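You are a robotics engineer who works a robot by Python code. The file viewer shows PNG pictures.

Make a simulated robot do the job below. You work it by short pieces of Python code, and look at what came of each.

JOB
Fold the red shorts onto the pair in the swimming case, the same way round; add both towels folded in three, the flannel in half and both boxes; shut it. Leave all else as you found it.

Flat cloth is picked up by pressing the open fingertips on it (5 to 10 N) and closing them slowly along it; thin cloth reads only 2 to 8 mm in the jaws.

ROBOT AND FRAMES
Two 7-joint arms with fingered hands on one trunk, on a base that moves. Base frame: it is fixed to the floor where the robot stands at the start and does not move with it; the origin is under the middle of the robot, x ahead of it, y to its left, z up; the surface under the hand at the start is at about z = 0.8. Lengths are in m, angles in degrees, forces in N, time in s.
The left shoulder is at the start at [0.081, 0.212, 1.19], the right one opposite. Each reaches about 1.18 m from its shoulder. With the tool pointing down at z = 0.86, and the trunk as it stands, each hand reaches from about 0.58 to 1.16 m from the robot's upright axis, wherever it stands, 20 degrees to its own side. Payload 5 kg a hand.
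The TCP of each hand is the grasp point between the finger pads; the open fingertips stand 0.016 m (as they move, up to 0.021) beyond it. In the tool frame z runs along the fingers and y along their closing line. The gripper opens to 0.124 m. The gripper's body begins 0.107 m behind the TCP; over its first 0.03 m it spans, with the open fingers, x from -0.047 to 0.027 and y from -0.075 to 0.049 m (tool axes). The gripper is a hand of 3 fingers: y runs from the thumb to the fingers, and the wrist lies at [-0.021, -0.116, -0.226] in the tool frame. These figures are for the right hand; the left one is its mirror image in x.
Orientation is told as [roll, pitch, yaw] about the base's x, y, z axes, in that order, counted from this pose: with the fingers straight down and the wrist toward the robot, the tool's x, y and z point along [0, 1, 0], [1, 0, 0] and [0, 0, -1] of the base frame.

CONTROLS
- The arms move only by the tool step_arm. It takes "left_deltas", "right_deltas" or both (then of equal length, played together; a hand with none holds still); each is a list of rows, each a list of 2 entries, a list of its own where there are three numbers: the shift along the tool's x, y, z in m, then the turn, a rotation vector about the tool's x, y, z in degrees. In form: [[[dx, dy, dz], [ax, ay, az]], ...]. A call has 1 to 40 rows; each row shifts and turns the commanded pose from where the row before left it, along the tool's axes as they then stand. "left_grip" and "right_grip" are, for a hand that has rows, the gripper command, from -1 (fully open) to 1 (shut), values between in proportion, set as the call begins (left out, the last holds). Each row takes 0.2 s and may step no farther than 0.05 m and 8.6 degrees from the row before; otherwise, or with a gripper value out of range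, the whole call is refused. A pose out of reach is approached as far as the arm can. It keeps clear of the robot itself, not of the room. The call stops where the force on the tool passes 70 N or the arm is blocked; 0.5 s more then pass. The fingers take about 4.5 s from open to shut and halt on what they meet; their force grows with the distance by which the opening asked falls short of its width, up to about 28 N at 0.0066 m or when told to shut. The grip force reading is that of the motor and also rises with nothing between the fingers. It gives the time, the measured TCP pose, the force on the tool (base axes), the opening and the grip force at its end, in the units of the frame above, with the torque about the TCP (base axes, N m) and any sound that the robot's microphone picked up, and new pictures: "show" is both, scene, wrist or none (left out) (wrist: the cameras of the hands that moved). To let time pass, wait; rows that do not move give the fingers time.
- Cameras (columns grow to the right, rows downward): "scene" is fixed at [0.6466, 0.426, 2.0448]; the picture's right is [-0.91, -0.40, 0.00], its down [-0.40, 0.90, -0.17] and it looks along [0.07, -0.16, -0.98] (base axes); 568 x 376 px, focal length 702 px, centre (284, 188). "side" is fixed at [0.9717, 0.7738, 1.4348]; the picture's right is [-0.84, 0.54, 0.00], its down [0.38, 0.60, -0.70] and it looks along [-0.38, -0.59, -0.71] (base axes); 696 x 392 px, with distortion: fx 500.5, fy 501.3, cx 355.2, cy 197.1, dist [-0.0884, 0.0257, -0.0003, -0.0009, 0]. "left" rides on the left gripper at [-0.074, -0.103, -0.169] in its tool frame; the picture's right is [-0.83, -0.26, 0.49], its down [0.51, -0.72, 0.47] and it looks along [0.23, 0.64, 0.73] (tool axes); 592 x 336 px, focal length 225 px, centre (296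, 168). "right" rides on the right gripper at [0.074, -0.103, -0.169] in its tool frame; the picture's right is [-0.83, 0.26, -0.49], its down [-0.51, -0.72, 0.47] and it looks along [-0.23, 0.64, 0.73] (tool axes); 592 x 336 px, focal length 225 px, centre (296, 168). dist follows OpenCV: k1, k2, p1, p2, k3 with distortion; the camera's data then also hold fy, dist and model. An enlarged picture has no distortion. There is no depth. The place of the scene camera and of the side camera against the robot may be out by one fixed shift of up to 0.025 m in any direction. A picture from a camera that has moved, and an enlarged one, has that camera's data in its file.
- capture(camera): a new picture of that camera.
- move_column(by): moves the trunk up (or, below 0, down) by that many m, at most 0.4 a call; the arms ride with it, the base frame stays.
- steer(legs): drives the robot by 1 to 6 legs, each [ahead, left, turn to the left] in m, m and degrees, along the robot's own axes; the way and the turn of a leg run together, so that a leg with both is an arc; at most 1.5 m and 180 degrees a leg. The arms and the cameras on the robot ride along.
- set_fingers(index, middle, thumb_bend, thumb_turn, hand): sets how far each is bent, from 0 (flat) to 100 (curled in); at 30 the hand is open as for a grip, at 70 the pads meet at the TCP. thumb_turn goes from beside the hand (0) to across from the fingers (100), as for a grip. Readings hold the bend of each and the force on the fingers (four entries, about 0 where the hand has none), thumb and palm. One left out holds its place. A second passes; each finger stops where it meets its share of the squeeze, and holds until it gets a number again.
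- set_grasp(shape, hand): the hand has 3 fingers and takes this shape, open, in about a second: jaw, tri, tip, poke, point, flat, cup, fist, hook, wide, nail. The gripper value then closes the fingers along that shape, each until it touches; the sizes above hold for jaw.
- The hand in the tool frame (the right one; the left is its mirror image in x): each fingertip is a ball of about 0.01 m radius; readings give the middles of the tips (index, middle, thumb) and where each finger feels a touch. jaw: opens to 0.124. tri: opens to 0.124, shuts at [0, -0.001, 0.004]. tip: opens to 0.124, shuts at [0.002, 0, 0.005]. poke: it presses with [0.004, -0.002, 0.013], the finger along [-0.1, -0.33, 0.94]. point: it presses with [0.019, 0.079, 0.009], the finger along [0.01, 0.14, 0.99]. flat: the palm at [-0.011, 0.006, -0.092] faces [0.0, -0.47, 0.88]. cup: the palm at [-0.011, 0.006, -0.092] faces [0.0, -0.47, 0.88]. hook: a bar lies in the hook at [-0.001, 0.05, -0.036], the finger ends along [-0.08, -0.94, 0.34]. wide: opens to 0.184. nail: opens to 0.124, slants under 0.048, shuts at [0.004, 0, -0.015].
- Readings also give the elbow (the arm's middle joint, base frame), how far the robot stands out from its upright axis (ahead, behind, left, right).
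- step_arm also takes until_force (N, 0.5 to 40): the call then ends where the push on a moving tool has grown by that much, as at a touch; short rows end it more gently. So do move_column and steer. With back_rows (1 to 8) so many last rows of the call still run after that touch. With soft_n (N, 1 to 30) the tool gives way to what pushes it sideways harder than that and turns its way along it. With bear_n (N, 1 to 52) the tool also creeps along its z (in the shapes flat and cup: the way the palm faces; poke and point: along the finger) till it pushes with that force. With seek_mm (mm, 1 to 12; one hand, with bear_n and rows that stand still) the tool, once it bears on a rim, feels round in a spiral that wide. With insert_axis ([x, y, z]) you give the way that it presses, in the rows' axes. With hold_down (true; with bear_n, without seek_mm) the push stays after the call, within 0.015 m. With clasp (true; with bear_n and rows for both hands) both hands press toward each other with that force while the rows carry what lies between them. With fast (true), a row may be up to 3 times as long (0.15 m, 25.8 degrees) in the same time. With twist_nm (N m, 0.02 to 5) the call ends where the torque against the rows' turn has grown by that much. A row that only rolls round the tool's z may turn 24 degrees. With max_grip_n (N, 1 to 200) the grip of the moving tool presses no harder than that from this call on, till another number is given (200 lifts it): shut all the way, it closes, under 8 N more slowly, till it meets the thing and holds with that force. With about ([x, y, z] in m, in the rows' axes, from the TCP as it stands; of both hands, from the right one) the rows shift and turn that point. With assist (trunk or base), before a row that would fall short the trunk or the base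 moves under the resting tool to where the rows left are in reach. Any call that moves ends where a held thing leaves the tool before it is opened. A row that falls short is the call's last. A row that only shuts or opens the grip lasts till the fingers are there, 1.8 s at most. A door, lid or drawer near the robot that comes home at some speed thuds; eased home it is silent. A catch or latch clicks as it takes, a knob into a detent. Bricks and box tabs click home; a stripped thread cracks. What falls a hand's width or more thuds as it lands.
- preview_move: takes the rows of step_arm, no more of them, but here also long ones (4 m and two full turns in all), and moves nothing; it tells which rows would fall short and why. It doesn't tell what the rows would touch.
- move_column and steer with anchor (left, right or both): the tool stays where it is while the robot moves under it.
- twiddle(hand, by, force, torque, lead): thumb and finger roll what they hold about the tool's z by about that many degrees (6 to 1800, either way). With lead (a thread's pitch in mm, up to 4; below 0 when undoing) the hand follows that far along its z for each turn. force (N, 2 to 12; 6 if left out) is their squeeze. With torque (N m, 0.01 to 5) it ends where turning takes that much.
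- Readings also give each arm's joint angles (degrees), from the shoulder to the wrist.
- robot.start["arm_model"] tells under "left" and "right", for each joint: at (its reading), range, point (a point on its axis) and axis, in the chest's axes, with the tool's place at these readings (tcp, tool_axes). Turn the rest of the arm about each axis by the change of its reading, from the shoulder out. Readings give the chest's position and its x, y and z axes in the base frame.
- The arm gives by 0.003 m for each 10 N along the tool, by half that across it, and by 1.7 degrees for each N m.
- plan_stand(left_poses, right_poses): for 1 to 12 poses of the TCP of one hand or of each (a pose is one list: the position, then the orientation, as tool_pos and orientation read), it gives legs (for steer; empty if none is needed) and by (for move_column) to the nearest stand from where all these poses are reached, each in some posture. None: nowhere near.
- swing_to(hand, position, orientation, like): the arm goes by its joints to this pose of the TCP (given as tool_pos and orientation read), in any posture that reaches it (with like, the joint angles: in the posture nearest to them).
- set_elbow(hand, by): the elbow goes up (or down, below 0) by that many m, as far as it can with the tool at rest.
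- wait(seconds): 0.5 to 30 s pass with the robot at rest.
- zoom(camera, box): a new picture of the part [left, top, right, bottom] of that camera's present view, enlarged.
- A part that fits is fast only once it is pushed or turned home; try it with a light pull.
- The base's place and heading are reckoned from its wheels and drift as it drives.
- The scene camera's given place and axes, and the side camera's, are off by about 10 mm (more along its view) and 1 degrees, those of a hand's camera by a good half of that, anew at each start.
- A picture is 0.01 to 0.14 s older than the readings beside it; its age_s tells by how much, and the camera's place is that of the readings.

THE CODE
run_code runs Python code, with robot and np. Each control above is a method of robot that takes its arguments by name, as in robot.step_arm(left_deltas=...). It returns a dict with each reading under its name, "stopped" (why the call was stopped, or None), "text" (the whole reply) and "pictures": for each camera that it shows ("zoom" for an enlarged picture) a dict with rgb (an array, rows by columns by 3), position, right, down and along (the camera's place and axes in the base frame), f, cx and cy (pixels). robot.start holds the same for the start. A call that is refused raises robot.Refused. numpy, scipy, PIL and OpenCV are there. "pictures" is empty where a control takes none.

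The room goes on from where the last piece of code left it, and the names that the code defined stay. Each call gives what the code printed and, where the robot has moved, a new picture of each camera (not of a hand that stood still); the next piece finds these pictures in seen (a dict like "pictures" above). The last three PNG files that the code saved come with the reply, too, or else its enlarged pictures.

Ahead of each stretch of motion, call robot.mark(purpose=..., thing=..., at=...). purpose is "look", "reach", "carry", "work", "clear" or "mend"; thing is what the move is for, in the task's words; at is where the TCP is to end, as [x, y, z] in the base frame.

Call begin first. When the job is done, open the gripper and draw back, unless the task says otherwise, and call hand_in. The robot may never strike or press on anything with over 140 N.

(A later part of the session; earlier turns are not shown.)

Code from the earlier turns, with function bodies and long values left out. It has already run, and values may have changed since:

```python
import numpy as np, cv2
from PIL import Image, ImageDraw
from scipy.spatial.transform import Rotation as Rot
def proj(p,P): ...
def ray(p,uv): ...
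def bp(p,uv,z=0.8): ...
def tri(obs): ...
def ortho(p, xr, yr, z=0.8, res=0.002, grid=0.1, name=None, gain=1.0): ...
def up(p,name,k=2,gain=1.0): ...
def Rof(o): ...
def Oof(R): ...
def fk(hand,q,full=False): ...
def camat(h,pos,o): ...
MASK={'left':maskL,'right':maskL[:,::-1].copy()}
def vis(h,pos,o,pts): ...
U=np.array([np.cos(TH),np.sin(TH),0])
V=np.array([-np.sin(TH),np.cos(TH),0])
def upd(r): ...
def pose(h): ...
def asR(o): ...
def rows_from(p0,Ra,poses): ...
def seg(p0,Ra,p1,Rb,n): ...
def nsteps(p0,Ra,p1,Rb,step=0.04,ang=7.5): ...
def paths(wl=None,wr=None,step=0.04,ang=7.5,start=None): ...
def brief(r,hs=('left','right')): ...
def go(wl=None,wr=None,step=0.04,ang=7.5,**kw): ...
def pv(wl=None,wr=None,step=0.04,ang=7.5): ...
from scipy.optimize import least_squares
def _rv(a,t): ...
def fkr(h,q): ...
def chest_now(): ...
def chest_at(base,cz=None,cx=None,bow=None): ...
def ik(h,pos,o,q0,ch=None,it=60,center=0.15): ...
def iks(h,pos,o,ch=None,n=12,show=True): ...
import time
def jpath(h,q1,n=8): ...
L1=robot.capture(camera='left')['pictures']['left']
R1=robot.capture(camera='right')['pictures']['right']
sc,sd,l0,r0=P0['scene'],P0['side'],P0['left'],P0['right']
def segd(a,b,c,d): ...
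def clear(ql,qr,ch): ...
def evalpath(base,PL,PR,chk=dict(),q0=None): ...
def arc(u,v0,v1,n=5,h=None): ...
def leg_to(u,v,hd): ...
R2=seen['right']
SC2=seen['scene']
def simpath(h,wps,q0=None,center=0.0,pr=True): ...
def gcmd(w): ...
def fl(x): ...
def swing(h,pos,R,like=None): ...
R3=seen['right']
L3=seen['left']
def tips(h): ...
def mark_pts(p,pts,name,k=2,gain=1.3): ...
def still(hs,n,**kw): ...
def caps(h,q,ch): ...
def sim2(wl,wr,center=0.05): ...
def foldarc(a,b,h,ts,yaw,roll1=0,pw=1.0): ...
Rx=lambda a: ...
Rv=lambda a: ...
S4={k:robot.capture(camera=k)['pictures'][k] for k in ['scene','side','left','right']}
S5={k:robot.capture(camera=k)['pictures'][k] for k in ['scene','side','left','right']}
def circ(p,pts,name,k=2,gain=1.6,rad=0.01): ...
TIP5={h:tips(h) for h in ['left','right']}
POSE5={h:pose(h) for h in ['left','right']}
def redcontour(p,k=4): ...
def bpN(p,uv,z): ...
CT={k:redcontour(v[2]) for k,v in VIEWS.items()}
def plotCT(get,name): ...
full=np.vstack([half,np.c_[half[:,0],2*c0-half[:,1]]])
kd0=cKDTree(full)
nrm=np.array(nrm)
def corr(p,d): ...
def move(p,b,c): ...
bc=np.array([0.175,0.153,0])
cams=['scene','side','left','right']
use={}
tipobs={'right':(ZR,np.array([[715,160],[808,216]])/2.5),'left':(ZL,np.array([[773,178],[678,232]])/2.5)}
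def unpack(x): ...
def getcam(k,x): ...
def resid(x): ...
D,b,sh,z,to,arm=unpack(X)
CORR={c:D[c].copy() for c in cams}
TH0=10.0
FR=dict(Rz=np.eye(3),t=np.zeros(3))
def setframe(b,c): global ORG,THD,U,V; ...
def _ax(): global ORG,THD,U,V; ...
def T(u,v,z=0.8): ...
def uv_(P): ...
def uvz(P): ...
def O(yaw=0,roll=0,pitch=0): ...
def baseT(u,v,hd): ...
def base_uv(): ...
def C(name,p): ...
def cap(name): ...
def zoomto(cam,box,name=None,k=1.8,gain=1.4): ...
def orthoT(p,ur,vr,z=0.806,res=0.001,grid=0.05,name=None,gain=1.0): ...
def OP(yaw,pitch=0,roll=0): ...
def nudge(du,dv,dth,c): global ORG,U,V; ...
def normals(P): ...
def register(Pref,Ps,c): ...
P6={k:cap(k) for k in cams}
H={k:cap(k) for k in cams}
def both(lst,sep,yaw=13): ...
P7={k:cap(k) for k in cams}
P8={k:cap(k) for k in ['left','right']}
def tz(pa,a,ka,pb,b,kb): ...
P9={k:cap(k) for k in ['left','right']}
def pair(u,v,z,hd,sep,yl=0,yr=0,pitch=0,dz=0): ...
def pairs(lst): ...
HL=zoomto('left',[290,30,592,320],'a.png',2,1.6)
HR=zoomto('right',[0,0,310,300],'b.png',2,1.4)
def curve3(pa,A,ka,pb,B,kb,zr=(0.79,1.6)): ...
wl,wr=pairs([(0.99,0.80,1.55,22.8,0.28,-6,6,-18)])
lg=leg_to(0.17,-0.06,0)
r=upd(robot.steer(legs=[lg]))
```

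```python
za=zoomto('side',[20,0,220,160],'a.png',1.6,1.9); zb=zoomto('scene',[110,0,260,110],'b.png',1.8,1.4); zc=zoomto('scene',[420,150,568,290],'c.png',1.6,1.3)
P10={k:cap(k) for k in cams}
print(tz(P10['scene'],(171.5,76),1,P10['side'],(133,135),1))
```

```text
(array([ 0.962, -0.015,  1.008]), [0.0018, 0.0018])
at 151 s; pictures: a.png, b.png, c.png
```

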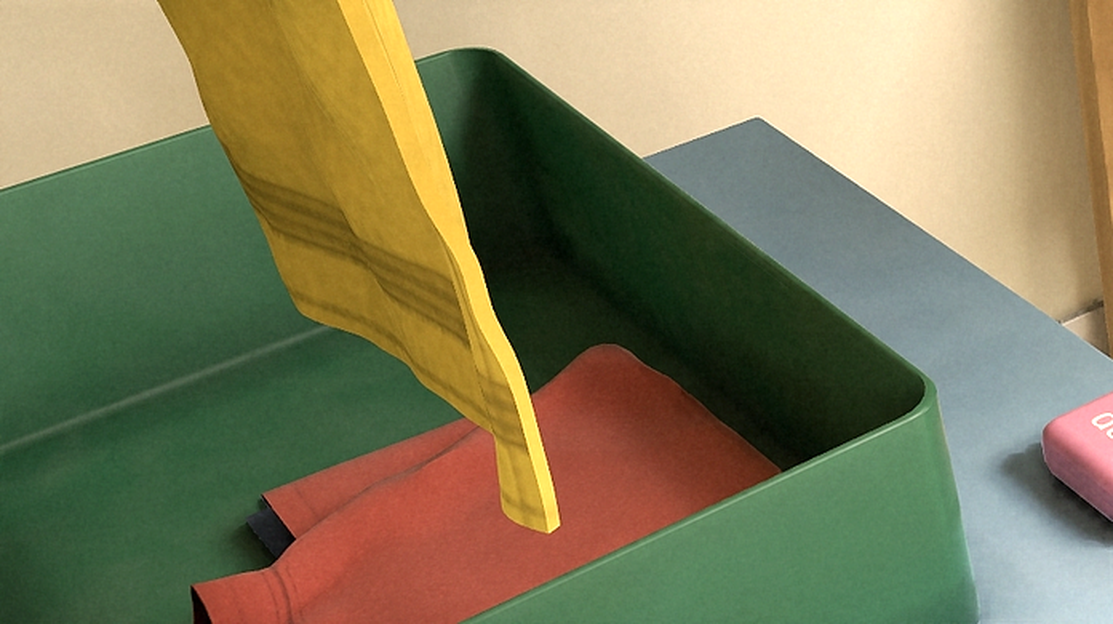

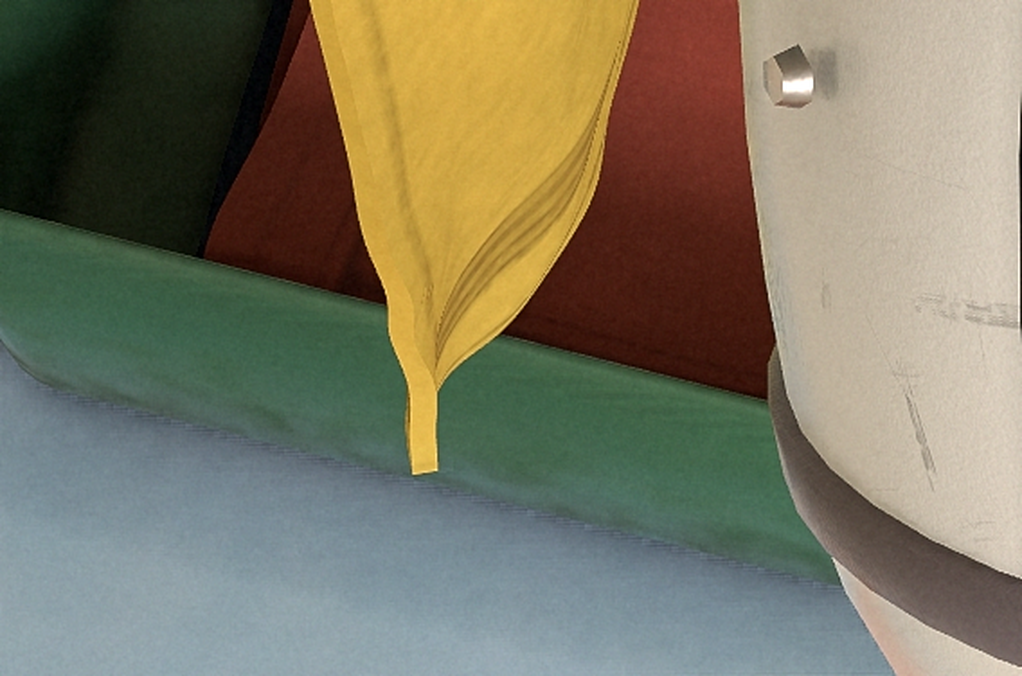

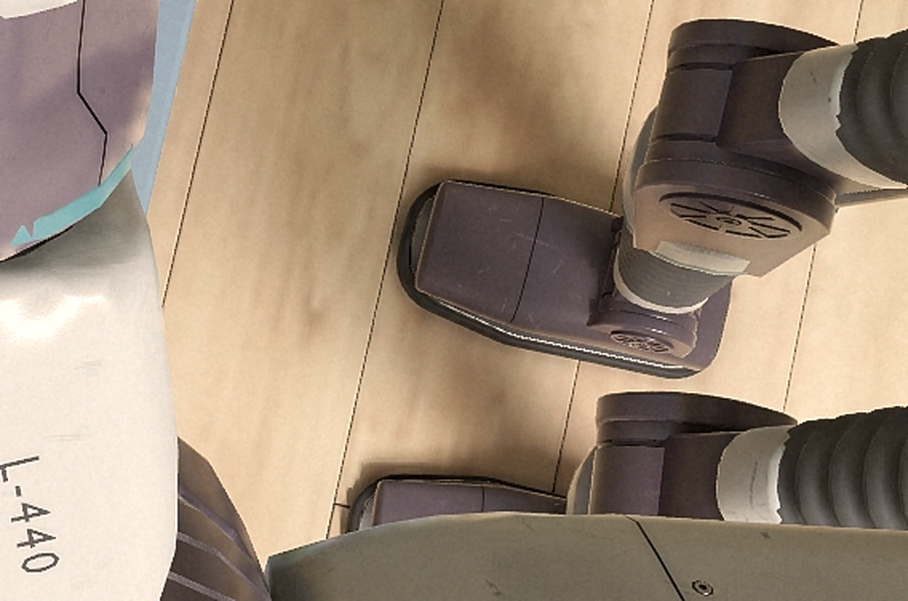

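```python
def trueT(p):  # corrected fixed-camera picture -> table axes, independent of drift
    q=corr(p,np.zeros(6)); M=np.array([U,V,[0,0,1]])
    for k in ['right','down','along']: q[k]=M@np.array(p[k])
    q['position']=M@(np.array(p['position'])-ORG); return q
def footimg(q,b,z=0.035):
    a=np.radians(b[2]); xs=np.arange(0.2,-0.02,-0.0015); ys=np.arange(0.2,-0.2,-0.0015); X,Y=np.meshgrid(xs,ys,indexing='ij')
    P=np.stack([b[0]+X*np.cos(a)-Y*np.sin(a),b[1]+X*np.sin(a)+Y*np.cos(a),np.full_like(X,z)],-1); uv=proj(q,P).astype(np.float32)
    return cv2.remap(q['rgb'],uv[...,0]-0.5,uv[...,1]-0.5,cv2.INTER_CUBIC)
a0=np.radians(TH0); sc0=corr(sc,CORR['scene']); M0=np.array([[np.cos(a0),np.sin(a0),0],[-np.sin(a0),np.cos(a0),0],[0,0,1]])
def tofix(raw,name='scene'):
    q=corr(raw,CORR[name])
    for k in ['right','down','along','position']: q[k]=M0@q[k]
    return q
b0=np.r_[(M0@[-0.0011,0.0016,0])[:2],0.1-TH0]
F0=footimg(tofix(SC2 if False else sc),b0); now=tofix(robot.capture(camera='scene')['pictures']['scene']); F1=footimg(now,base_uv())
F6=footimg(trueT(P6['scene']),[0.2,0.024,0.2])
Image.fromarray(np.hstack([F0,F6,F1])).resize((1600,294)).save('a.png')
def dark(F): g=F.astype(float).mean(-1); return np.clip((np.percentile(g,85)*0.72-g)/25,0,1)
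def footloc(q,b,cols=slice(140,250)):
    f=lambda x:(cv2.GaussianBlur(dark(footimg(q,x)),(0,0),1.5)-cv2.GaussianBlur(dark(F0),(0,0),1.5))[20:105,cols].ravel()
    best=min(([b[0]+du,b[1]+dv,b[2]] for du in np.arange(-0.04,0.041,0.01) for dv in np.arange(-0.04,0.041,0.01)),key=lambda x:(f(x)**2).sum())
    from scipy.optimize import minimize
    s=minimize(lambda x:(f(x*[0.01,0.01,1])**2).sum(),np.array(best)/[0.01,0.01,1],method='Powell',options=dict(xtol=0.02)); return s.x*[0.01,0.01,1]
print(footloc(trueT(P6['scene']),[0.2,0.024,0.2]),footloc(now,base_uv()),base_uv())
```

```text
[0.1988 0.0199 1.2492] [ 0.1811 -0.0345 -0.5848] [ 0.172 -0.033 -0.301]
at 151 s; pictures: a.png
```

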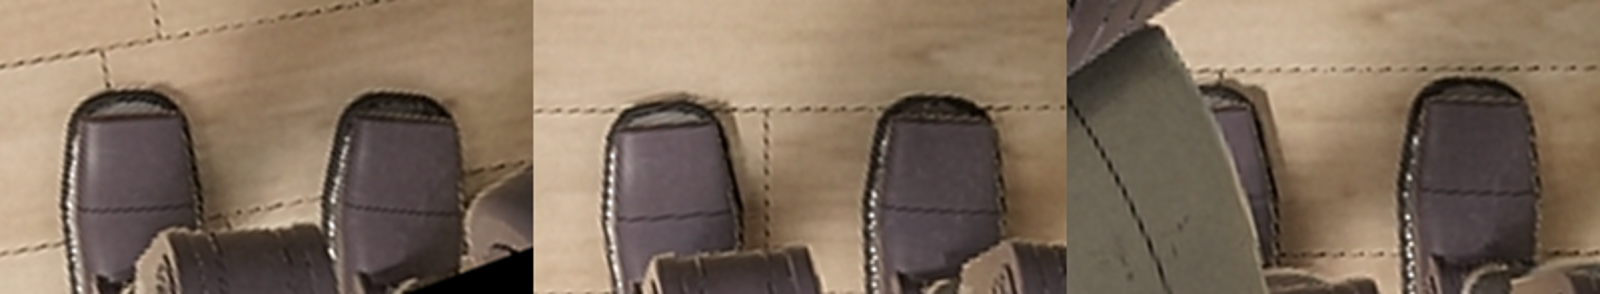

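```python
nudge(0.01,0.0,0.0,[0.172,-0.033])
wl,wr=pairs([(0.90,-0.26,1.53,0,0.282,-6,6,-12,-0.004),(0.86,-0.26,1.445,0,0.282,-6,6,0,-0.004)])
sim2(wl,wr); pv(wl,wr)
r=go(wl,wr,step=0.012,ang=3)
r=upd(robot.wait(seconds=1.0))
P10={k:cap(k) for k in cams}
za=zoomto('side',[20,0,260,200],'a.png',1.6,1.9)
```

```text
L [ 106.   12.  -53.   90.   48. -106.   51.] e0.000 m9 [0.66 0.25] 1.45 | R [  93.   47.  -30.   94.   59. -102.   20.] e0.000 m13 [ 0.54 -0.58] 1.37 clr 0.106
L [ 104.   16.  -59.   94.   61. -107.   60.] e0.000 m8 [0.66 0.28] 1.43 | R [  91.   53.  -37.   98.   69. -104.   25.] e0.000 m11 [ 0.5  -0.62] 1.35 clr 0.106
5 rows: every row is in reach
left fingertips at the last pose, as now bent (base frame): [[0.866, 0.032, 1.434], [0.858, 0.053, 1.436], [0.848, 0.038, 1.435]]
right fingertips at the last pose, as now bent (base frame): [[0.913, -0.228, 1.442], [0.918, -0.252, 1.443], [0.905, -0.242, 1.443]]
t 154.9 stopped: None
  left [0.8615, 0.0388, 1.4386] uv [ 0.862 -0.119] [0.1, -0.1, 5.0] F [-0.3, -0.3, -0.6] w 0.0 g 27.9 elb [0.5739, 0.4062, 1.4622] q [108.6, 18.0, -65.7, 93.7, 65.5, -102.1, 62.1]
  right [0.9142, -0.2373, 1.4466] uv [ 0.862 -0.4  ] [-0.1, 0.0, 17.0] F [0.0, 0.3, -0.3] w 0.0 g 27.8 elb [0.5961, -0.5182, 1.3571] q [91.1, 53.5, -38.2, 97.8, 69.5, -103.4, 25.3]
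  base [0.1765, -0.0039, 10.5] chest [0.169, -0.0066, 1.3739]
   ["left joints allow a turn about the tool's z of: [150.0, -120.0]", "right joints allow a turn about the tool's z of: [130.0, -110.0]"]
at 157 s; pictures: scene, right, left, side, a.png
```

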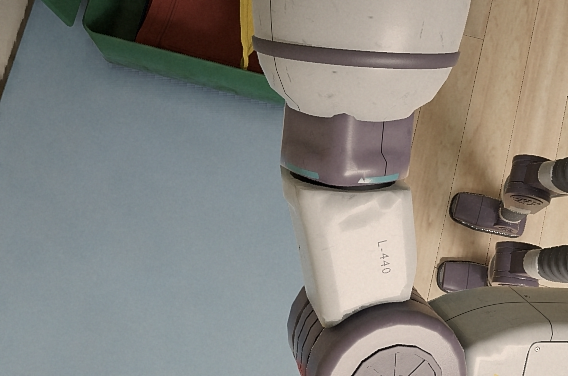

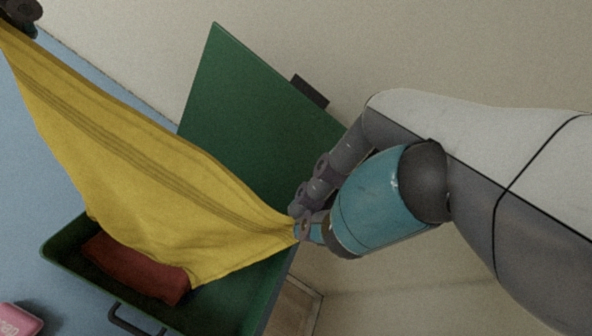

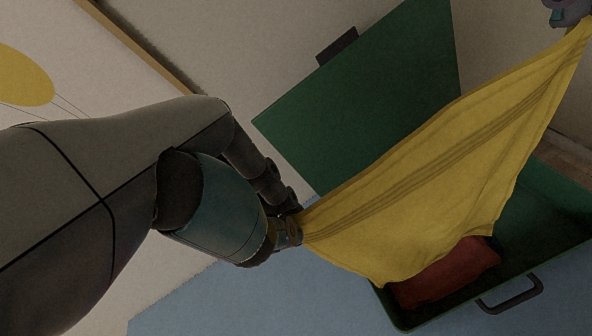

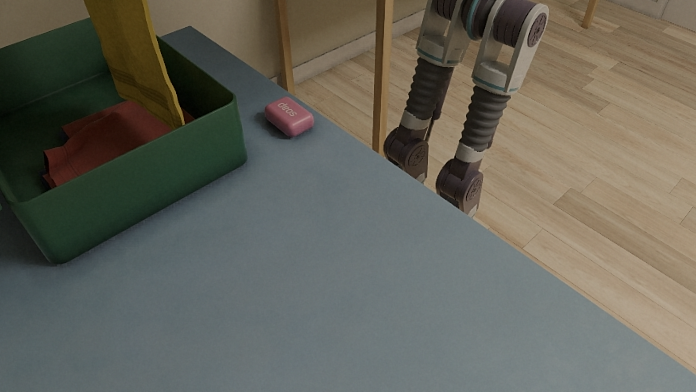

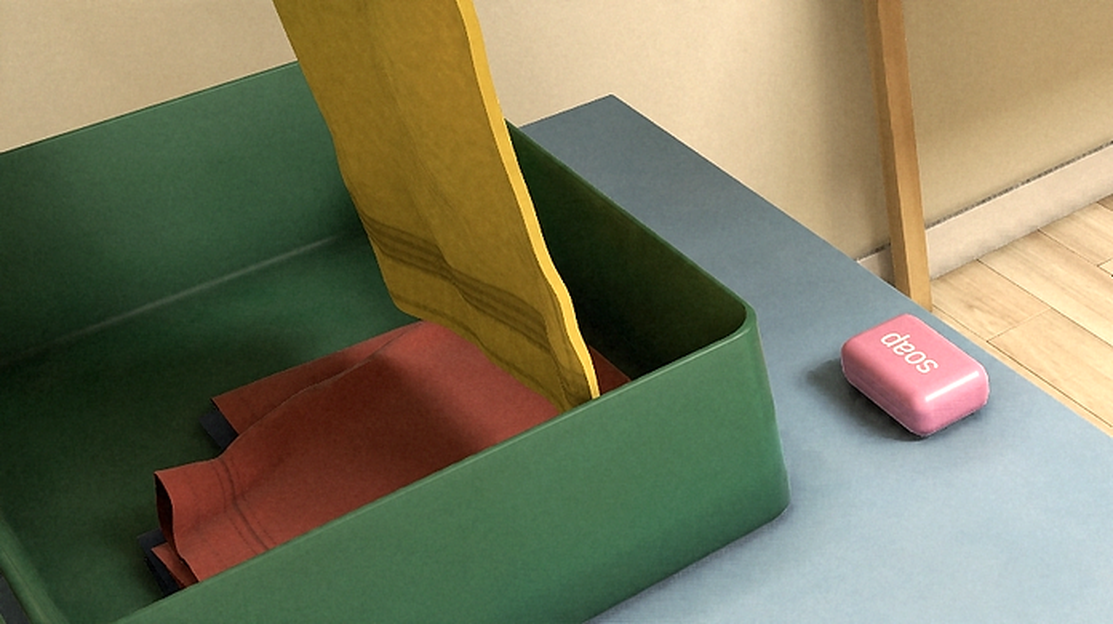

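```python
RIM=[(0.767,-0.063),(1.141,-0.063),(1.141,-0.564),(0.767,-0.564),(0.767,-0.063)]
def overlay(p,name,extra=(),k=2,gain=1.7):
    a=np.clip(p['rgb'].astype(float)*gain,0,255).astype(np.uint8); a=cv2.resize(a,None,fx=k,fy=k,interpolation=cv2.INTER_CUBIC)
    L=[[(u,v,0.953) for u,v in RIM],[(0.571,-0.645,0.804),(0.571,1.165,0.804),(1.289,1.165,0.804),(1.289,-0.645,0.804),(0.571,-0.645,0.804)]]+list(extra)
    for l in L:
        for A,B in zip(l[:-1],l[1:]):
            for t in np.linspace(0,1,int(np.linalg.norm(np.subtract(A,B))/0.012)+2):
                q=proj(p,T(*(np.array(A)*(1-t)+np.array(B)*t)))
                if np.isfinite(q).all() and abs(q).max()<5000: cv2.circle(a,(int(q[0]*k),int(q[1]*k)),1,(255,0,255),-1)
    Image.fromarray(a).save(name)
overlay(P10['left'],'a.png',gain=2); overlay(P10['right'],'b.png')
print('lid TL',tz(P10['left'],(251,121),1,P10['right'],(215,21.5),1))
print('latch',tz(P10['left'],(315,57),1,P10['right'],(296,73),1),tz(P10['left'],(355,26),1,P10['right'],(330,103),1))
print('BR corner',tz(za,(396,308),1.6,P10['left'],(492,235),1),tz(za,(396,308),1.6,P10['right'],(193,289),1))
print('BL corner',tz(P10['scene'],(246,68),1,P10['left'],(379,287),1),tz(P10['scene'],(246,68),1,za,(597,402),1.6))
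```

```text
lid TL (array([ 1.275, -0.066,  1.294]), [0.0021, 0.0021])
latch (array([ 1.284, -0.29 ,  1.316]), [0.0016, 0.0016]) (array([ 1.28 , -0.403,  1.314]), [0.0001, 0.0001])
BR corner (array([ 0.866, -0.405,  0.836]), [0.0091, 0.0091]) (array([ 0.863, -0.404,  0.836]), [0.0125, 0.0125])
BL corner (array([ 0.867, -0.085,  0.923]), [0.0014, 0.0014]) (array([ 0.866, -0.082,  0.934]), [0.0024, 0.0024])
at 157 s; pictures: a.png, b.png
```

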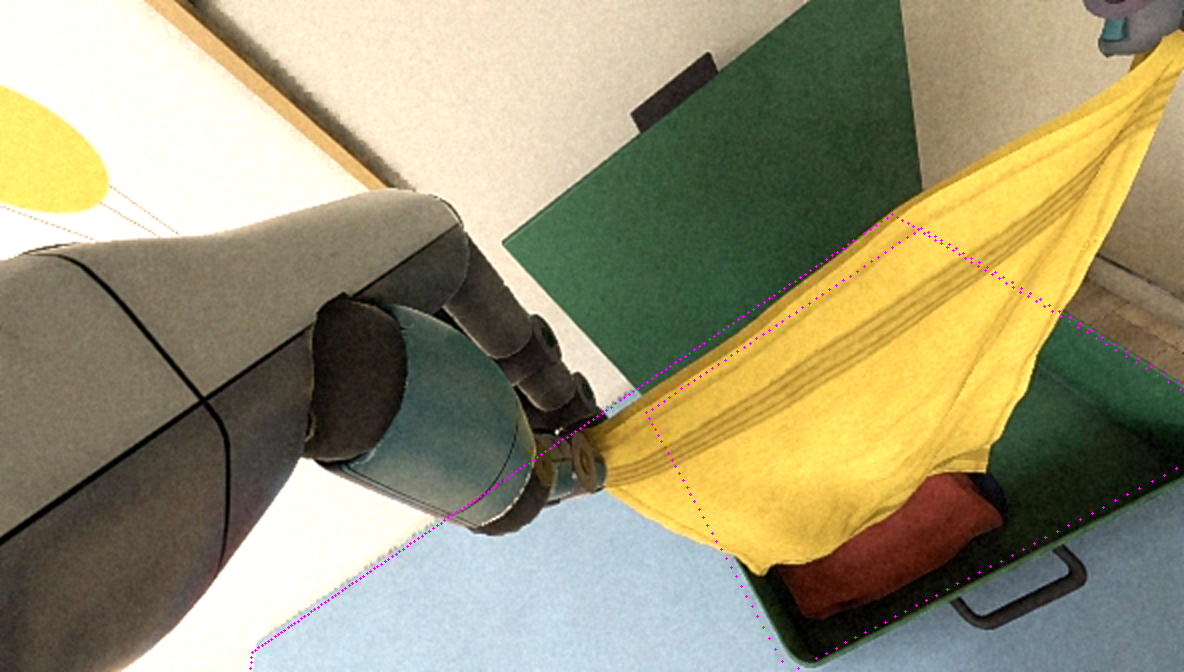

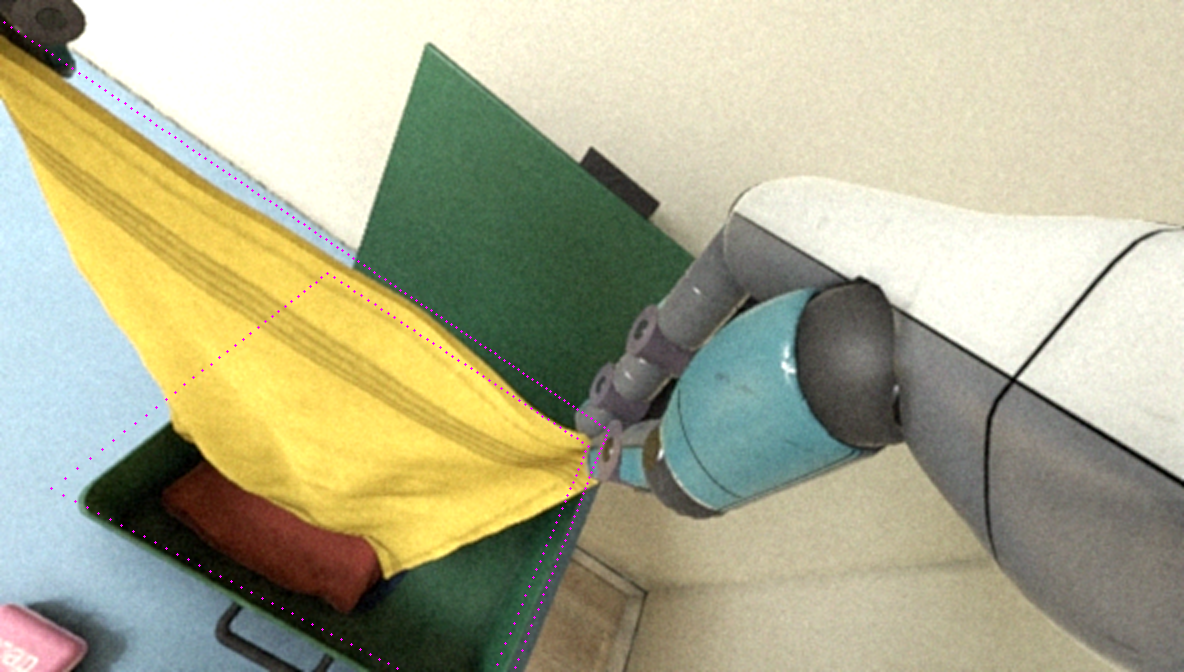

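```python
def classes(p):
    a=cv2.GaussianBlur(p['rgb'].astype(np.float32),(0,0),0.8); s=a.sum(-1)+3
    green=(a[...,1]-np.maximum(a[...,0],a[...,2]))/s; blue=(a[...,2]-a[...,0])/s
    return a,green,blue,s
def samp(im,q): return cv2.remap(im,(q[...,0]-0.5).astype(np.float32),(q[...,1]-0.5).astype(np.float32),cv2.INTER_LINEAR)
MP0=np.array([0.571,1.289,-0.645,1.165,0.804,0.0, 0.765,1.143,-0.565,-0.062,0.953,0.0, 1.147,0.965,1.255,1.32])
def mlines(m):
    def rot(P,a,c): a=np.radians(a); P=np.array(P,float); P[:,:2]=(P[:,:2]-c)@np.array([[np.cos(a),np.sin(a)],[-np.sin(a),np.cos(a)]])+c; return P
    f,b,r,l,z=m[:5]; Tb=rot([(f,r,z),(f,l,z),(b,l,z),(b,r,z)],m[5],[0.9,0.25]); f,b,r,l,zr=m[6:11]; e=0.03
    L={'tb':(Tb[2],Tb[3],'b'),'tl':(Tb[1],Tb[2],'b'),'tf':(Tb[0],Tb[1],'b'),'tr':(Tb[3],Tb[0],'b')}
    c=[0.95,-0.31]
    for n,h in(('r',zr),('g',z)):
        Q=rot([(f,r+e,h),(f,l-e,h),(f+e,l,h),(b-e,l,h),(b-e,r,h),(f+e,r,h)],m[11],c); L[n+'f']=(Q[0],Q[1],'g'); L[n+'l']=(Q[2],Q[3],'g'); L[n+'r']=(Q[4],Q[5],'g')
    Q=rot([(m[12],l,m[13]),(m[14],l,m[15]),(m[14],r,m[15]),(m[12],r,m[13])],m[11],c); L['ll']=(Q[0],Q[1],'g'); L['lt']=(Q[1],Q[2],'g'); L['lr']=(Q[2],Q[3],'g')
    return L
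def toT(p,fr):
    Rz,t=fr; q=dict(p); M=M0@Rz.T
    for k in ['right','down','along']: q[k]=M@np.array(p[k])
    q['position']=M@(np.array(p['position'])-t); return q
def edgepts(q,m,hand,R=11):
    a,green,blue,s=classes(q); out=[]; cam=q['position']; Hh,Ww=s.shape
    for n,(A,B,kind) in mlines(m).items():
        if n=='tf' and cam[0]<m[0]+0.01 or n=='tl' and cam[1]>m[3] or n=='tr' and cam[1]<m[2]: continue
        if n[0] in'rg':
            outside={'f':cam[0]<m[6],'l':cam[1]>m[9],'r':cam[1]<m[8]}[n[1]]
            if outside==(n[0]=='r') or n=='gr': continue
        ctr=np.array([0.9,0.25,0.804]) if kind=='b' else np.array([1.2,-0.31,1.14]) if n[0]=='l' else np.array([0.95,-0.31,0.88])
        for t in np.linspace(0.03,0.97,int(np.linalg.norm(A-B)/0.03)):
            P=A+(B-A)*t; x=proj(q,P); d=proj(q,P+(B-A)*0.01)-x; ins=proj(q,P+(ctr-P)*0.02)-x
            if not np.isfinite(np.r_[x,d,ins]).all() or not(R+3<x[0]<Ww-R-3 and R+3<x[1]<Hh-R-3): continue
            if hand and not MASK[hand][int(x[1]),int(x[0])]: continue
            nn=np.array([-d[1],d[0]])/np.linalg.norm(d); nn*=-np.sign(nn@ins); ts_=np.arange(-R,R,0.25); Q=(x+ts_[:,None]*nn)[None]
            f=samp(green if kind=='g' else blue,Q)[0]; g=samp(green,Q)[0]; bl=samp(blue,Q)[0]; br=samp(s,Q)[0]
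            if kind=='g' and not(f[:10].min()>0.06 and f[-10:].max()<0.025 and br[-10:].min()>150 and bl[-10:].min()>-0.13): continue
            if kind=='b' and not(f[:10].min()>0.025 and g[:10].max()<0.03 and f[-10:].max()<-0.015 and g[-10:].max()<0.02 and br[-10:].min()>170 and bl[-10:].min()>-0.2): continue
            col=samp(a,Q)[0]; ch=(col[:,1]-np.maximum(col[:,0],col[:,2])) if kind=='g' else col[:,2]-col[:,0]
            col0=col[:10].mean(0); thr=(f[:10].mean()+f[-10:].mean())/2; i=np.argmax(f<thr)
            j=slice(max(i-10,0),i+10); gr=np.linalg.norm(np.gradient(col,axis=0),axis=1); k=j.start+np.argmax(gr[j])
            if (f[i+8:]<thr).all(): out.append((n,x+ts_[k]*nn))
    return out
I3=(np.eye(3),np.zeros(3)); Rb=Rot.from_euler('z',b[2],degrees=True).as_matrix(); FR1=(Rb.T,bc-Rb.T@(bc+np.array([b[0],b[1],0]))); FRn=(FR['Rz'].copy(),FR['t'].copy())
cl=lambda p:corr(p,CORR['left']); cr=lambda p:corr(p,CORR['right'])
VW=[('scene',0,corr(sc,CORR['scene']),I3),('side',0,corr(sd,CORR['side']),I3),('left',0,cl(l0),I3),('right',0,cr(r0),I3),('left',0,cl(L1),I3),('right',0,cr(R1),I3),
    ('right',1,cr(R2),FR1),('right',1,cr(R3),FR1),('left',1,cl(L3),FR1),('left',1,cl(S4['left']),FR1),('right',1,cr(S4['right']),FR1),('left',1,cl(S5['left']),FR1),('right',1,cr(S5['right']),FR1)]
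for st_,PP in((2,P6),(2,H),(2,P7),(3,P8),(3,P9),(4,P10)):
    for h in('left','right'): VW.append((h,st_,PP[h],FRn))
VW=[(h,s_,toT(p,fr)) for h,s_,p,fr in VW]
EP=[edgepts(q,MP0,h if h in MASK else None,R=17 if s_>=3 else 11) for h,s_,q in VW]
from collections import Counter
for (h,s_,q),e in zip(VW,EP): print(h,s_,dict(Counter(n for n,_ in e)))
```

```text
scene 0 {'tf': 20, 'gf': 4, 'gl': 4, 'll': 2}
side 0 {'tf': 25, 'tr': 2, 'rf': 13, 'rr': 5, 'gl': 10}
left 0 {'tb': 12}
right 0 {'tb': 2, 'tr': 2, 'gf': 2, 'gl': 1, 'lr': 7}
left 0 {'tb': 12, 'tl': 14, 'tf': 18}
right 0 {'tr': 4, 'rr': 10, 'gf': 4, 'lr': 7}
right 1 {'tb': 38}
right 1 {'tb': 15, 'tl': 1}
left 1 {'tf': 29, 'rr': 5, 'gf': 11, 'gl': 2, 'lr': 4}
left 1 {'tf': 18, 'gf': 3}
right 1 {'tb': 19}
left 1 {'tb': 16, 'gf': 1, 'gl': 10}
right 1 {'tb': 18, 'gl': 1, 'll': 2}
left 2 {'tb': 16, 'gl': 10}
right 2 {'tb': 18}
left 2 {'tb': 29, 'gl': 3}
right 2 {'tb': 19}
left 2 {'tb': 7, 'rl': 6, 'gf': 6, 'll': 8}
right 2 {'tb': 8, 'rf': 4, 'rr': 3}
left 3 {'tb': 22, 'tl': 2}
right 3 {'tb': 17, 'tl': 13}
left 3 {'tb': 14, 'tl': 4}
right 3 {'tl': 10}
left 4 {'tb': 15, 'gf': 2, 'lt': 11, 'lr': 4}
right 4 {'rl': 2, 'rr': 1, 'll': 10, 'lt': 11}
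at 157 s; pictures: none, as the robot has not moved
```

```python
BASES={1:[0.202,0.124],2:[0.2,0.024],3:[0.223,0.664],4:[0.182,-0.033]}
nV=len(VW); ci={c:i for i,c in enumerate(cams)}
def unp(x): return x[:24].reshape(4,6),x[24:36].reshape(4,3),x[36:52],x[52:55],x[55:61],x[61:].reshape(nV,6)
def vcam(i,x,q=None):
    Dc,Bs,mp,to,sh,arm=unp(x); h,s_,q0=VW[i]; q=corr(q0 if q is None else q,Dc[ci[h]]+(arm[i] if h in MASK else 0))
    return move(q,Bs[s_-1],np.r_[BASES[s_],0]) if s_ else q
shv={0:'sc',1:'sd',2:'l0',3:'r0',4:'L1',6:'R2',7:'R3',8:'L3'}
ZT={h:toT(corr(tipobs[h][0],CORR[h]),I3) for h in tipobs}
def resid2(x,split=False):
    Dc,Bs,mp,to,sh,arm=unp(x); L=mlines(MP0+mp); out=[]; per=[]
    for i in range(nV):
        q=vcam(i,x); r=[]
        for n in set(n for n,_ in EP[i]):
            pts=np.array([p for m_,p in EP[i] if m_==n]); A,B,_=L[n]; nn=np.cross(A-q['position'],B-q['position']); nn/=np.linalg.norm(nn)
            d=bpN(q,pts,q['position'][2]-1)-q['position'] if q.get('dist') is not None else np.array(q['along'])+((pts[:,0]-q['cx'])/q['f'])[:,None]*q['right']+((pts[:,1]-q['cy'])/q['f'])[:,None]*q['down']
            r.append((d@nn)/np.linalg.norm(d,axis=1)/0.003*min(1,np.sqrt(5/len(pts))))
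        if i in shv:
            k=shv[i]; P3=bpN(q,CT[k][use[k]][::3],0.8066+sh[5]); P=P3[:,:2]-[0.88,0.33]; a=np.radians(sh[2]); P=(P@np.array([[np.cos(a),-np.sin(a)],[np.sin(a),np.cos(a)]]))*(1+sh[3:5])+[0.88,0.33]+sh[:2]
            j=kd0.query(P)[1]; d=np.linalg.norm(P3-q['position'],axis=1); sig=0.001+0.7*d*d/(q['position'][2]-0.8066)/q['f']; r.append(((P-full[j])*nrm[j]).sum(1)/sig*0.5)
        r=np.concatenate(r) if r else np.zeros(0); out.append(r); per.append(round(float(np.sqrt((r**2).mean())),2) if len(r) else 0)
    if split: return per
    for h in tipobs:
        t=to*np.array([1 if h=='right' else -1,1,1]); out.append(((proj(corr(ZT[h],Dc[ci[h]]),(TIP5[h][:2]+POSE5[h][1]@t)@M0.T)-tipobs[h][1])/1.5).ravel())
    for c in cams: out.append((Dc[ci[c]]+CORR[c])/(np.array([.7,.7,.7,.015,.015,.02]) if c in('scene','side') else np.array([.4,.4,.4,.003,.003,.003])))
    out+=[(Bs/[0.015,0.015,1.2]).ravel(),mp/np.r_[[0.02]*4,0.002,1,[0.01]*4,0.005,1.5,0.01,0.01,0.05,0.03],to/[0.001,0.003,0.004],sh[3:5]/0.03,[(sh[5]-mp[4])/0.001],(arm/[.2,.2,.2,.002,.002,.002]).ravel()]
    return np.concatenate(out)
x0=np.zeros(61+6*nV); x0[52:55]=to; x0[55:60]=sh+np.array([-0.003,0.008,-0.5,0,0])
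t=time.time(); sol2=least_squares(resid2,x0,loss='soft_l1',x_scale='jac',max_nfev=25); X2=sol2.x; Dc,Bs,mp,to2,sh2,arm2=unp(X2)
print(time.time()-t,sol2.cost); print(Dc,'\n',Bs,'\n',MP0+mp,to2,sh2); print(resid2(X2,True)); print(np.round(arm2,3))
```

```text
19.19196844100952 68.43715907178168
[[-0.1521 -0.2127 -0.1817  0.003  -0.0021  0.0045]
 [ 0.1666  0.3932 -0.2662 -0.0056  0.0029  0.001 ]
 [ 0.2519  0.0856 -0.027   0.0003 -0.0001 -0.001 ]
 [ 0.2698 -0.5284 -0.3741  0.0013  0.0004  0.0013]] 
 [[ 0.0006  0.0001  0.0664]
 [-0.004  -0.0014  0.2782]
 [ 0.0014  0.0107  0.5415]
 [ 0.0017  0.0003  1.0693]] 
 [ 0.5719  1.2997 -0.646   1.1669  0.8047  0.2541  0.7691  1.143  -0.5655 -0.0683  0.9481  0.4483  1.1574  0.9637  1.2226  1.3276] [ 0.0001  0.0026 -0.0033] [0.0067 0.0301 0.1947 0.0215 0.0167 0.0007]
[0.18, 0.23, 0.16, 0.28, 0.18, 0.75, 0.22, 0.16, 0.48, 0.37, 0.2, 0.37, 0.72, 0.13, 0.19, 0.09, 0.22, 0.6, 0.43, 0.15, 0.24, 0.26, 0.29, 0.32, 0.41]
[[ 0.     0.    -0.    -0.     0.    -0.   ]
 [-0.    -0.     0.     0.    -0.    -0.   ]
 [-0.205  0.011 -0.075 -0.     0.001  0.001]
 [ 0.176  0.243  0.107  0.001 -0.001 -0.   ]
 [-0.123 -0.136 -0.056 -0.001  0.     0.002]
 [-0.17   0.265  0.017  0.002  0.002  0.   ]
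 [-0.036 -0.143 -0.15  -0.001  0.    -0.   ]
 [ 0.058 -0.007  0.06   0.    -0.003  0.001]
 [ 0.014 -0.051  0.004 -0.001 -0.     0.004]
 [ 0.041 -0.141 -0.03  -0.001  0.    -0.001]
 [ 0.025  0.082  0.04   0.001 -0.    -0.   ]
 [ 0.193 -0.034  0.012 -0.    -0.    -0.002]
 [-0.051 -0.102  0.231 -0.001  0.002  0.   ]
 [-0.034 -0.035 -0.001 -0.     0.     0.   ]
 [-0.113 -0.094 -0.094 -0.001  0.001  0.   ]
 [ 0.055 -0.019  0.01  -0.    -0.001 -0.   ]
 [-0.1   -0.071 -0.145 -0.001  0.001  0.   ]
 [ 0.129  0.158  0.121  0.002 -0.001 -0.   ]
 [ 0.101 -0.104  0.116 -0.002 -0.001  0.004]
 [ 0.011  0.053 -0.027  0.001 -0.     0.   ]
 [ 0.038 -0.287  0.001 -0.001 -0.    -0.001]
 [ 0.005  0.2    0.021  0.001 -0.001 -0.   ]
 [ 0.156  0.084  0.033  0.001 -0.001 -0.001]
 [ 0.03   0.046  0.017  0.     0.     0.   ]
 [ 0.025  0.039 -0.112  0.    -0.    -0.   ]]
at 157 s; pictures: none, as the robot has not moved
```

```python
for c in cams: CORR[c]=CORR[c]+Dc[ci[c]]
nudge(Bs[3][0],Bs[3][1],Bs[3][2],BASES[4]); MP=MP0+mp
RIM=[(0.769,-0.068),(1.143,-0.067),(1.145,-0.564),(0.771,-0.566),(0.769,-0.068)]
P10={k:cap(k) for k in cams}; za=zoomto('side',[20,0,260,200],'a.png',1.6,1.9); zl=zoomto('left',[350,200,530,330],'b.png',1.8,2.0); zr=zoomto('right',[50,180,230,320],'c.png',1.8,1.8)
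print(base_uv(),uvz(pose('left')[0]),uvz(pose('right')[0]))
def sim_drape(path,L=0.545,Leg=0.02,th=0.005,mu=0.8,N=56,v=0.12,x0=0):
    # quasi-static 2D strip, top node follows path [(x,h)]
    ds=L/(N-1); X=np.c_[np.full(N,path[0][0]),path[0][1]-np.arange(N)*ds]; Vv=np.zeros_like(X); g=9.81; dt=2.5e-4; B=Leg**3*g; snaps=[]
    I,J=np.triu_indices(N,3)
    for a,b_ in zip(path[:-1],path[1:]):
        a=np.array(a);b_=np.array(b_); n=int(np.linalg.norm(b_-a)/v/dt)+1
        for k in range(n):
            d2=X[2:]-2*X[1:-1]+X[:-2]; F=np.zeros_like(X); F[2:]-=d2;F[:-2]-=d2;F[1:-1]+=2*d2
            Vv+=dt*(F*B/ds**4+[0,-g]-8*Vv); P=X+dt*Vv; P[0]=a+(b_-a)*(k+1)/n
            for it in range(2):
                for o in(0,1):
                    e=P[o+1::2]-P[o:-1:2][:len(P[o+1::2])]; l=np.hypot(*e.T); c=e*((l-ds)/l/2)[:,None]; P[o+1::2]-=c; P[o:-1:2][:len(c)]+=c
                P[0]=a+(b_-a)*(k+1)/n
            if k%40==0: near=np.hypot(*(P[I]-P[J]).T)<0.02; ii,jj=I[near],J[near]
            fl_=np.zeros(N)
            if len(ii): ok=(abs(P[ii,0]-P[jj,0])<ds*0.6)&(P[ii,1]>P[jj,1]-1e-3)&(abs(ii-jj)>5); np.maximum.at(fl_,ii[ok],np.minimum(P[jj[ok],1],0.012)+th)
            pen=np.clip(fl_-P[:,1],0,2e-4); P[:,1]+=pen; dx=P[:,0]-X[:,0]; P[:,0]-=np.sign(dx)*np.minimum(abs(dx),mu*pen)
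            Vv=(P-X)/dt; X=P
        snaps.append(X.copy())
    return snaps
def drawsn(S,name):
    im=np.full((330*len(S),1000,3),255,np.uint8)
    for r_,sn in enumerate(S):
        for i,Xs in enumerate(sn):
            c=(0,0,255) if i==len(sn)-1 else (170,170,170); cv2.polylines(im,[np.c_[200+Xs[:,0]*2000,330*r_+310-Xs[:,1]*2000].astype(np.int32)],False,c,2 if i==len(sn)-1 else 1)
    Image.fromarray(im).save(name)
```

```text
[ 0.183 -0.033  0.768] [ 0.865 -0.106  1.439] [ 0.871 -0.387  1.447]
at 157 s; pictures: a.png, b.png, c.png
```

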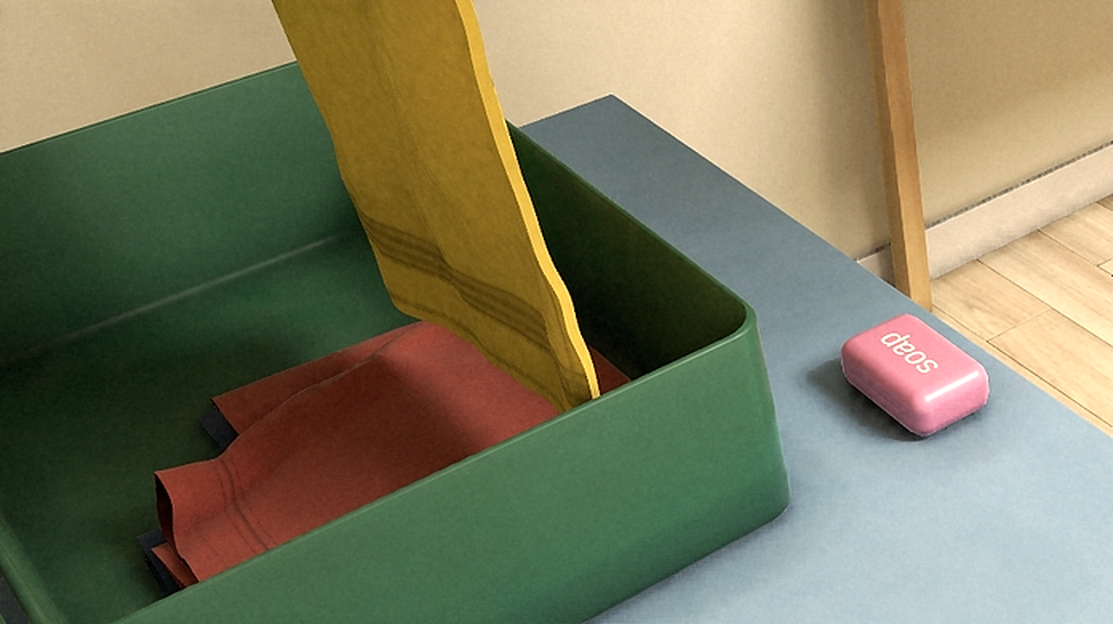

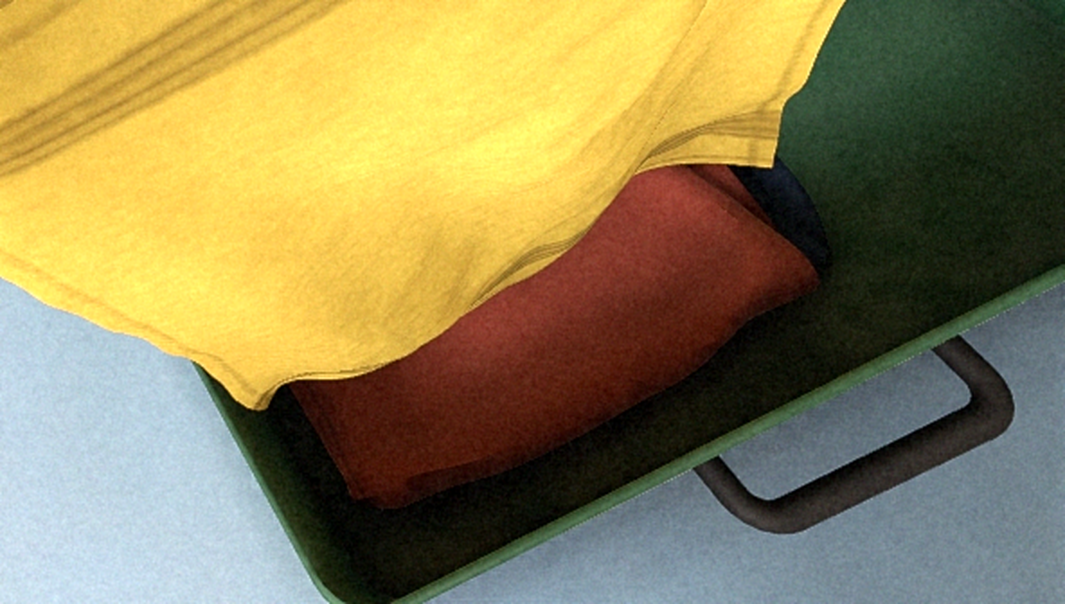

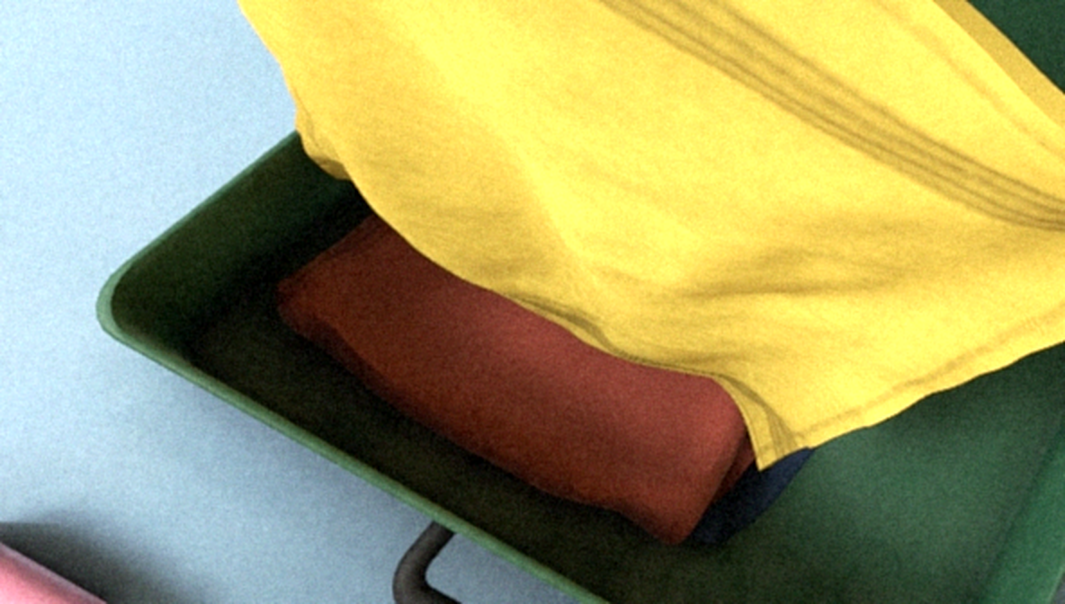

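```python
print('BR LR',tz(zl,(773,168),1.8,zr,(761,470),1.8),'L-side',tz(zl,(773,168),1.8,za,(396,308),1.6))
print('BL',tz(zl,(262,409),1.8,P10['scene'],(246,68),1), tz(zl,(262,409),1.8,zr,(325,172),1.8))
print('red waist corner',tz(P10['side'],(44,152),1,P7['right'],(278,176),1),'red fold corner',tz(za,(420,322),1.6,zl,(820,280),1.8))
# red surface height by plane sweep of the stored pair
Lp,Rp=P7['left'],P7['right']
print('waistband seam',tz(Lp,(334,164),1,Rp,(214,124),1))
t=time.time(); L_=0.545; S=[]
for Leg in (0.015,0.025):
    path=[(0,L_+0.005),(0.0,L_-0.005),(0.17,L_-0.165),(0.17,L_-0.185),(0.0,L_-0.345),(0.0,L_-0.365),(0.12,0.07),(0.165,0.025)]
    S.append(sim_drape(path,Leg=Leg,v=0.25))
drawsn(S,'a.png'); print(time.time()-t)
```

```text
BR LR (array([ 0.859, -0.382,  0.861]), [0.0029, 0.0029]) L-side (array([ 0.871, -0.39 ,  0.841]), [0.0067, 0.0067])
BL (array([ 0.866, -0.08 ,  0.928]), [0.0005, 0.0005]) (array([ 0.869, -0.076,  0.897]), [0.0028, 0.0028])
red waist corner (array([ 1.066, -0.27 ,  0.878]), [0.0045, 0.0045]) red fold corner (array([ 0.839, -0.376,  0.826]), [0.0294, 0.0294])
waistband seam (array([ 1.09 , -0.088,  0.83 ]), [0.0093, 0.0093])
2.6044132709503174
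at 157 s; pictures: a.png
```

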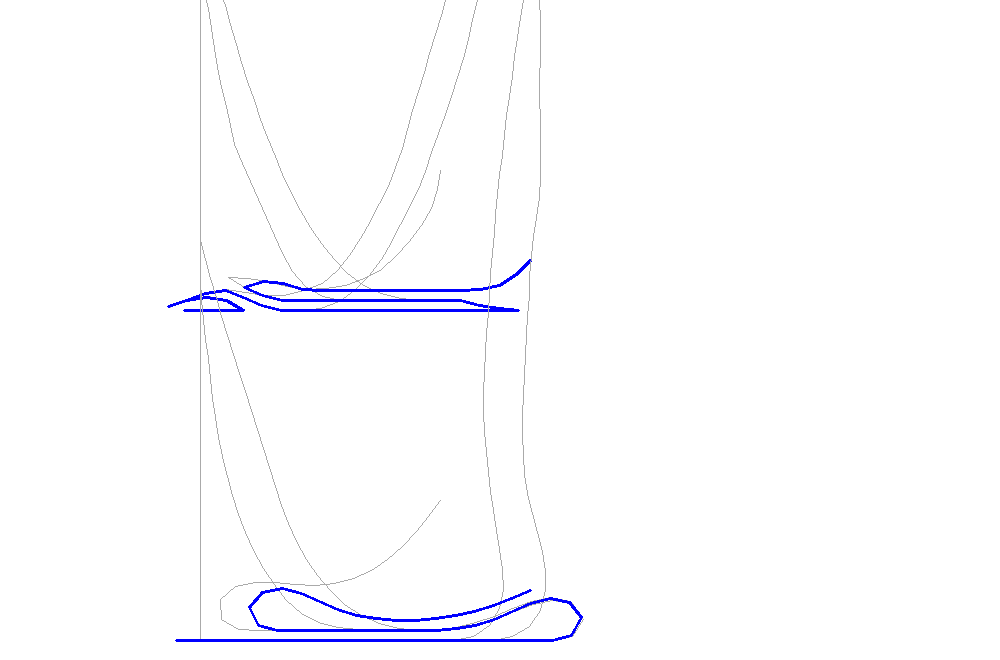

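```python
def atv(p,px,v):
    o,d=ray(p,px); t=(v-uv_(o)[1])/(d@V); return uvz(o+d*t)
def atu(p,px,u):
    o,d=ray(p,px); t=(u-uv_(o)[0])/(d@U); return uvz(o+d*t)
for v in(-0.34,-0.36,-0.38,-0.40): print(atv(za,np.array((396,308))/1.6,v))
print([uvz(bp(zl,np.array((773,168))/1.8,z)) for z in(0.85,0.9)],[uvz(bp(zr,np.array((761,470))/1.8,z)) for z in(0.85,0.9)])
zs=zoomto('side',[80,30,200,140],'a.png',1.8,2.3)
overlay(P10['side'],'b.png',gain=1.8); overlay(P10['right'],'c.png')
```

```text
[ 0.889 -0.34   0.874]
[ 0.884 -0.36   0.862]
[ 0.88 -0.38  0.85]
[ 0.875 -0.4    0.838]
[array([ 0.863, -0.385,  0.85 ]), array([ 0.856, -0.371,  0.9  ])] [array([ 0.857, -0.383,  0.85 ]), array([ 0.851, -0.379,  0.9  ])]
at 157 s; pictures: a.png, b.png, c.png
```

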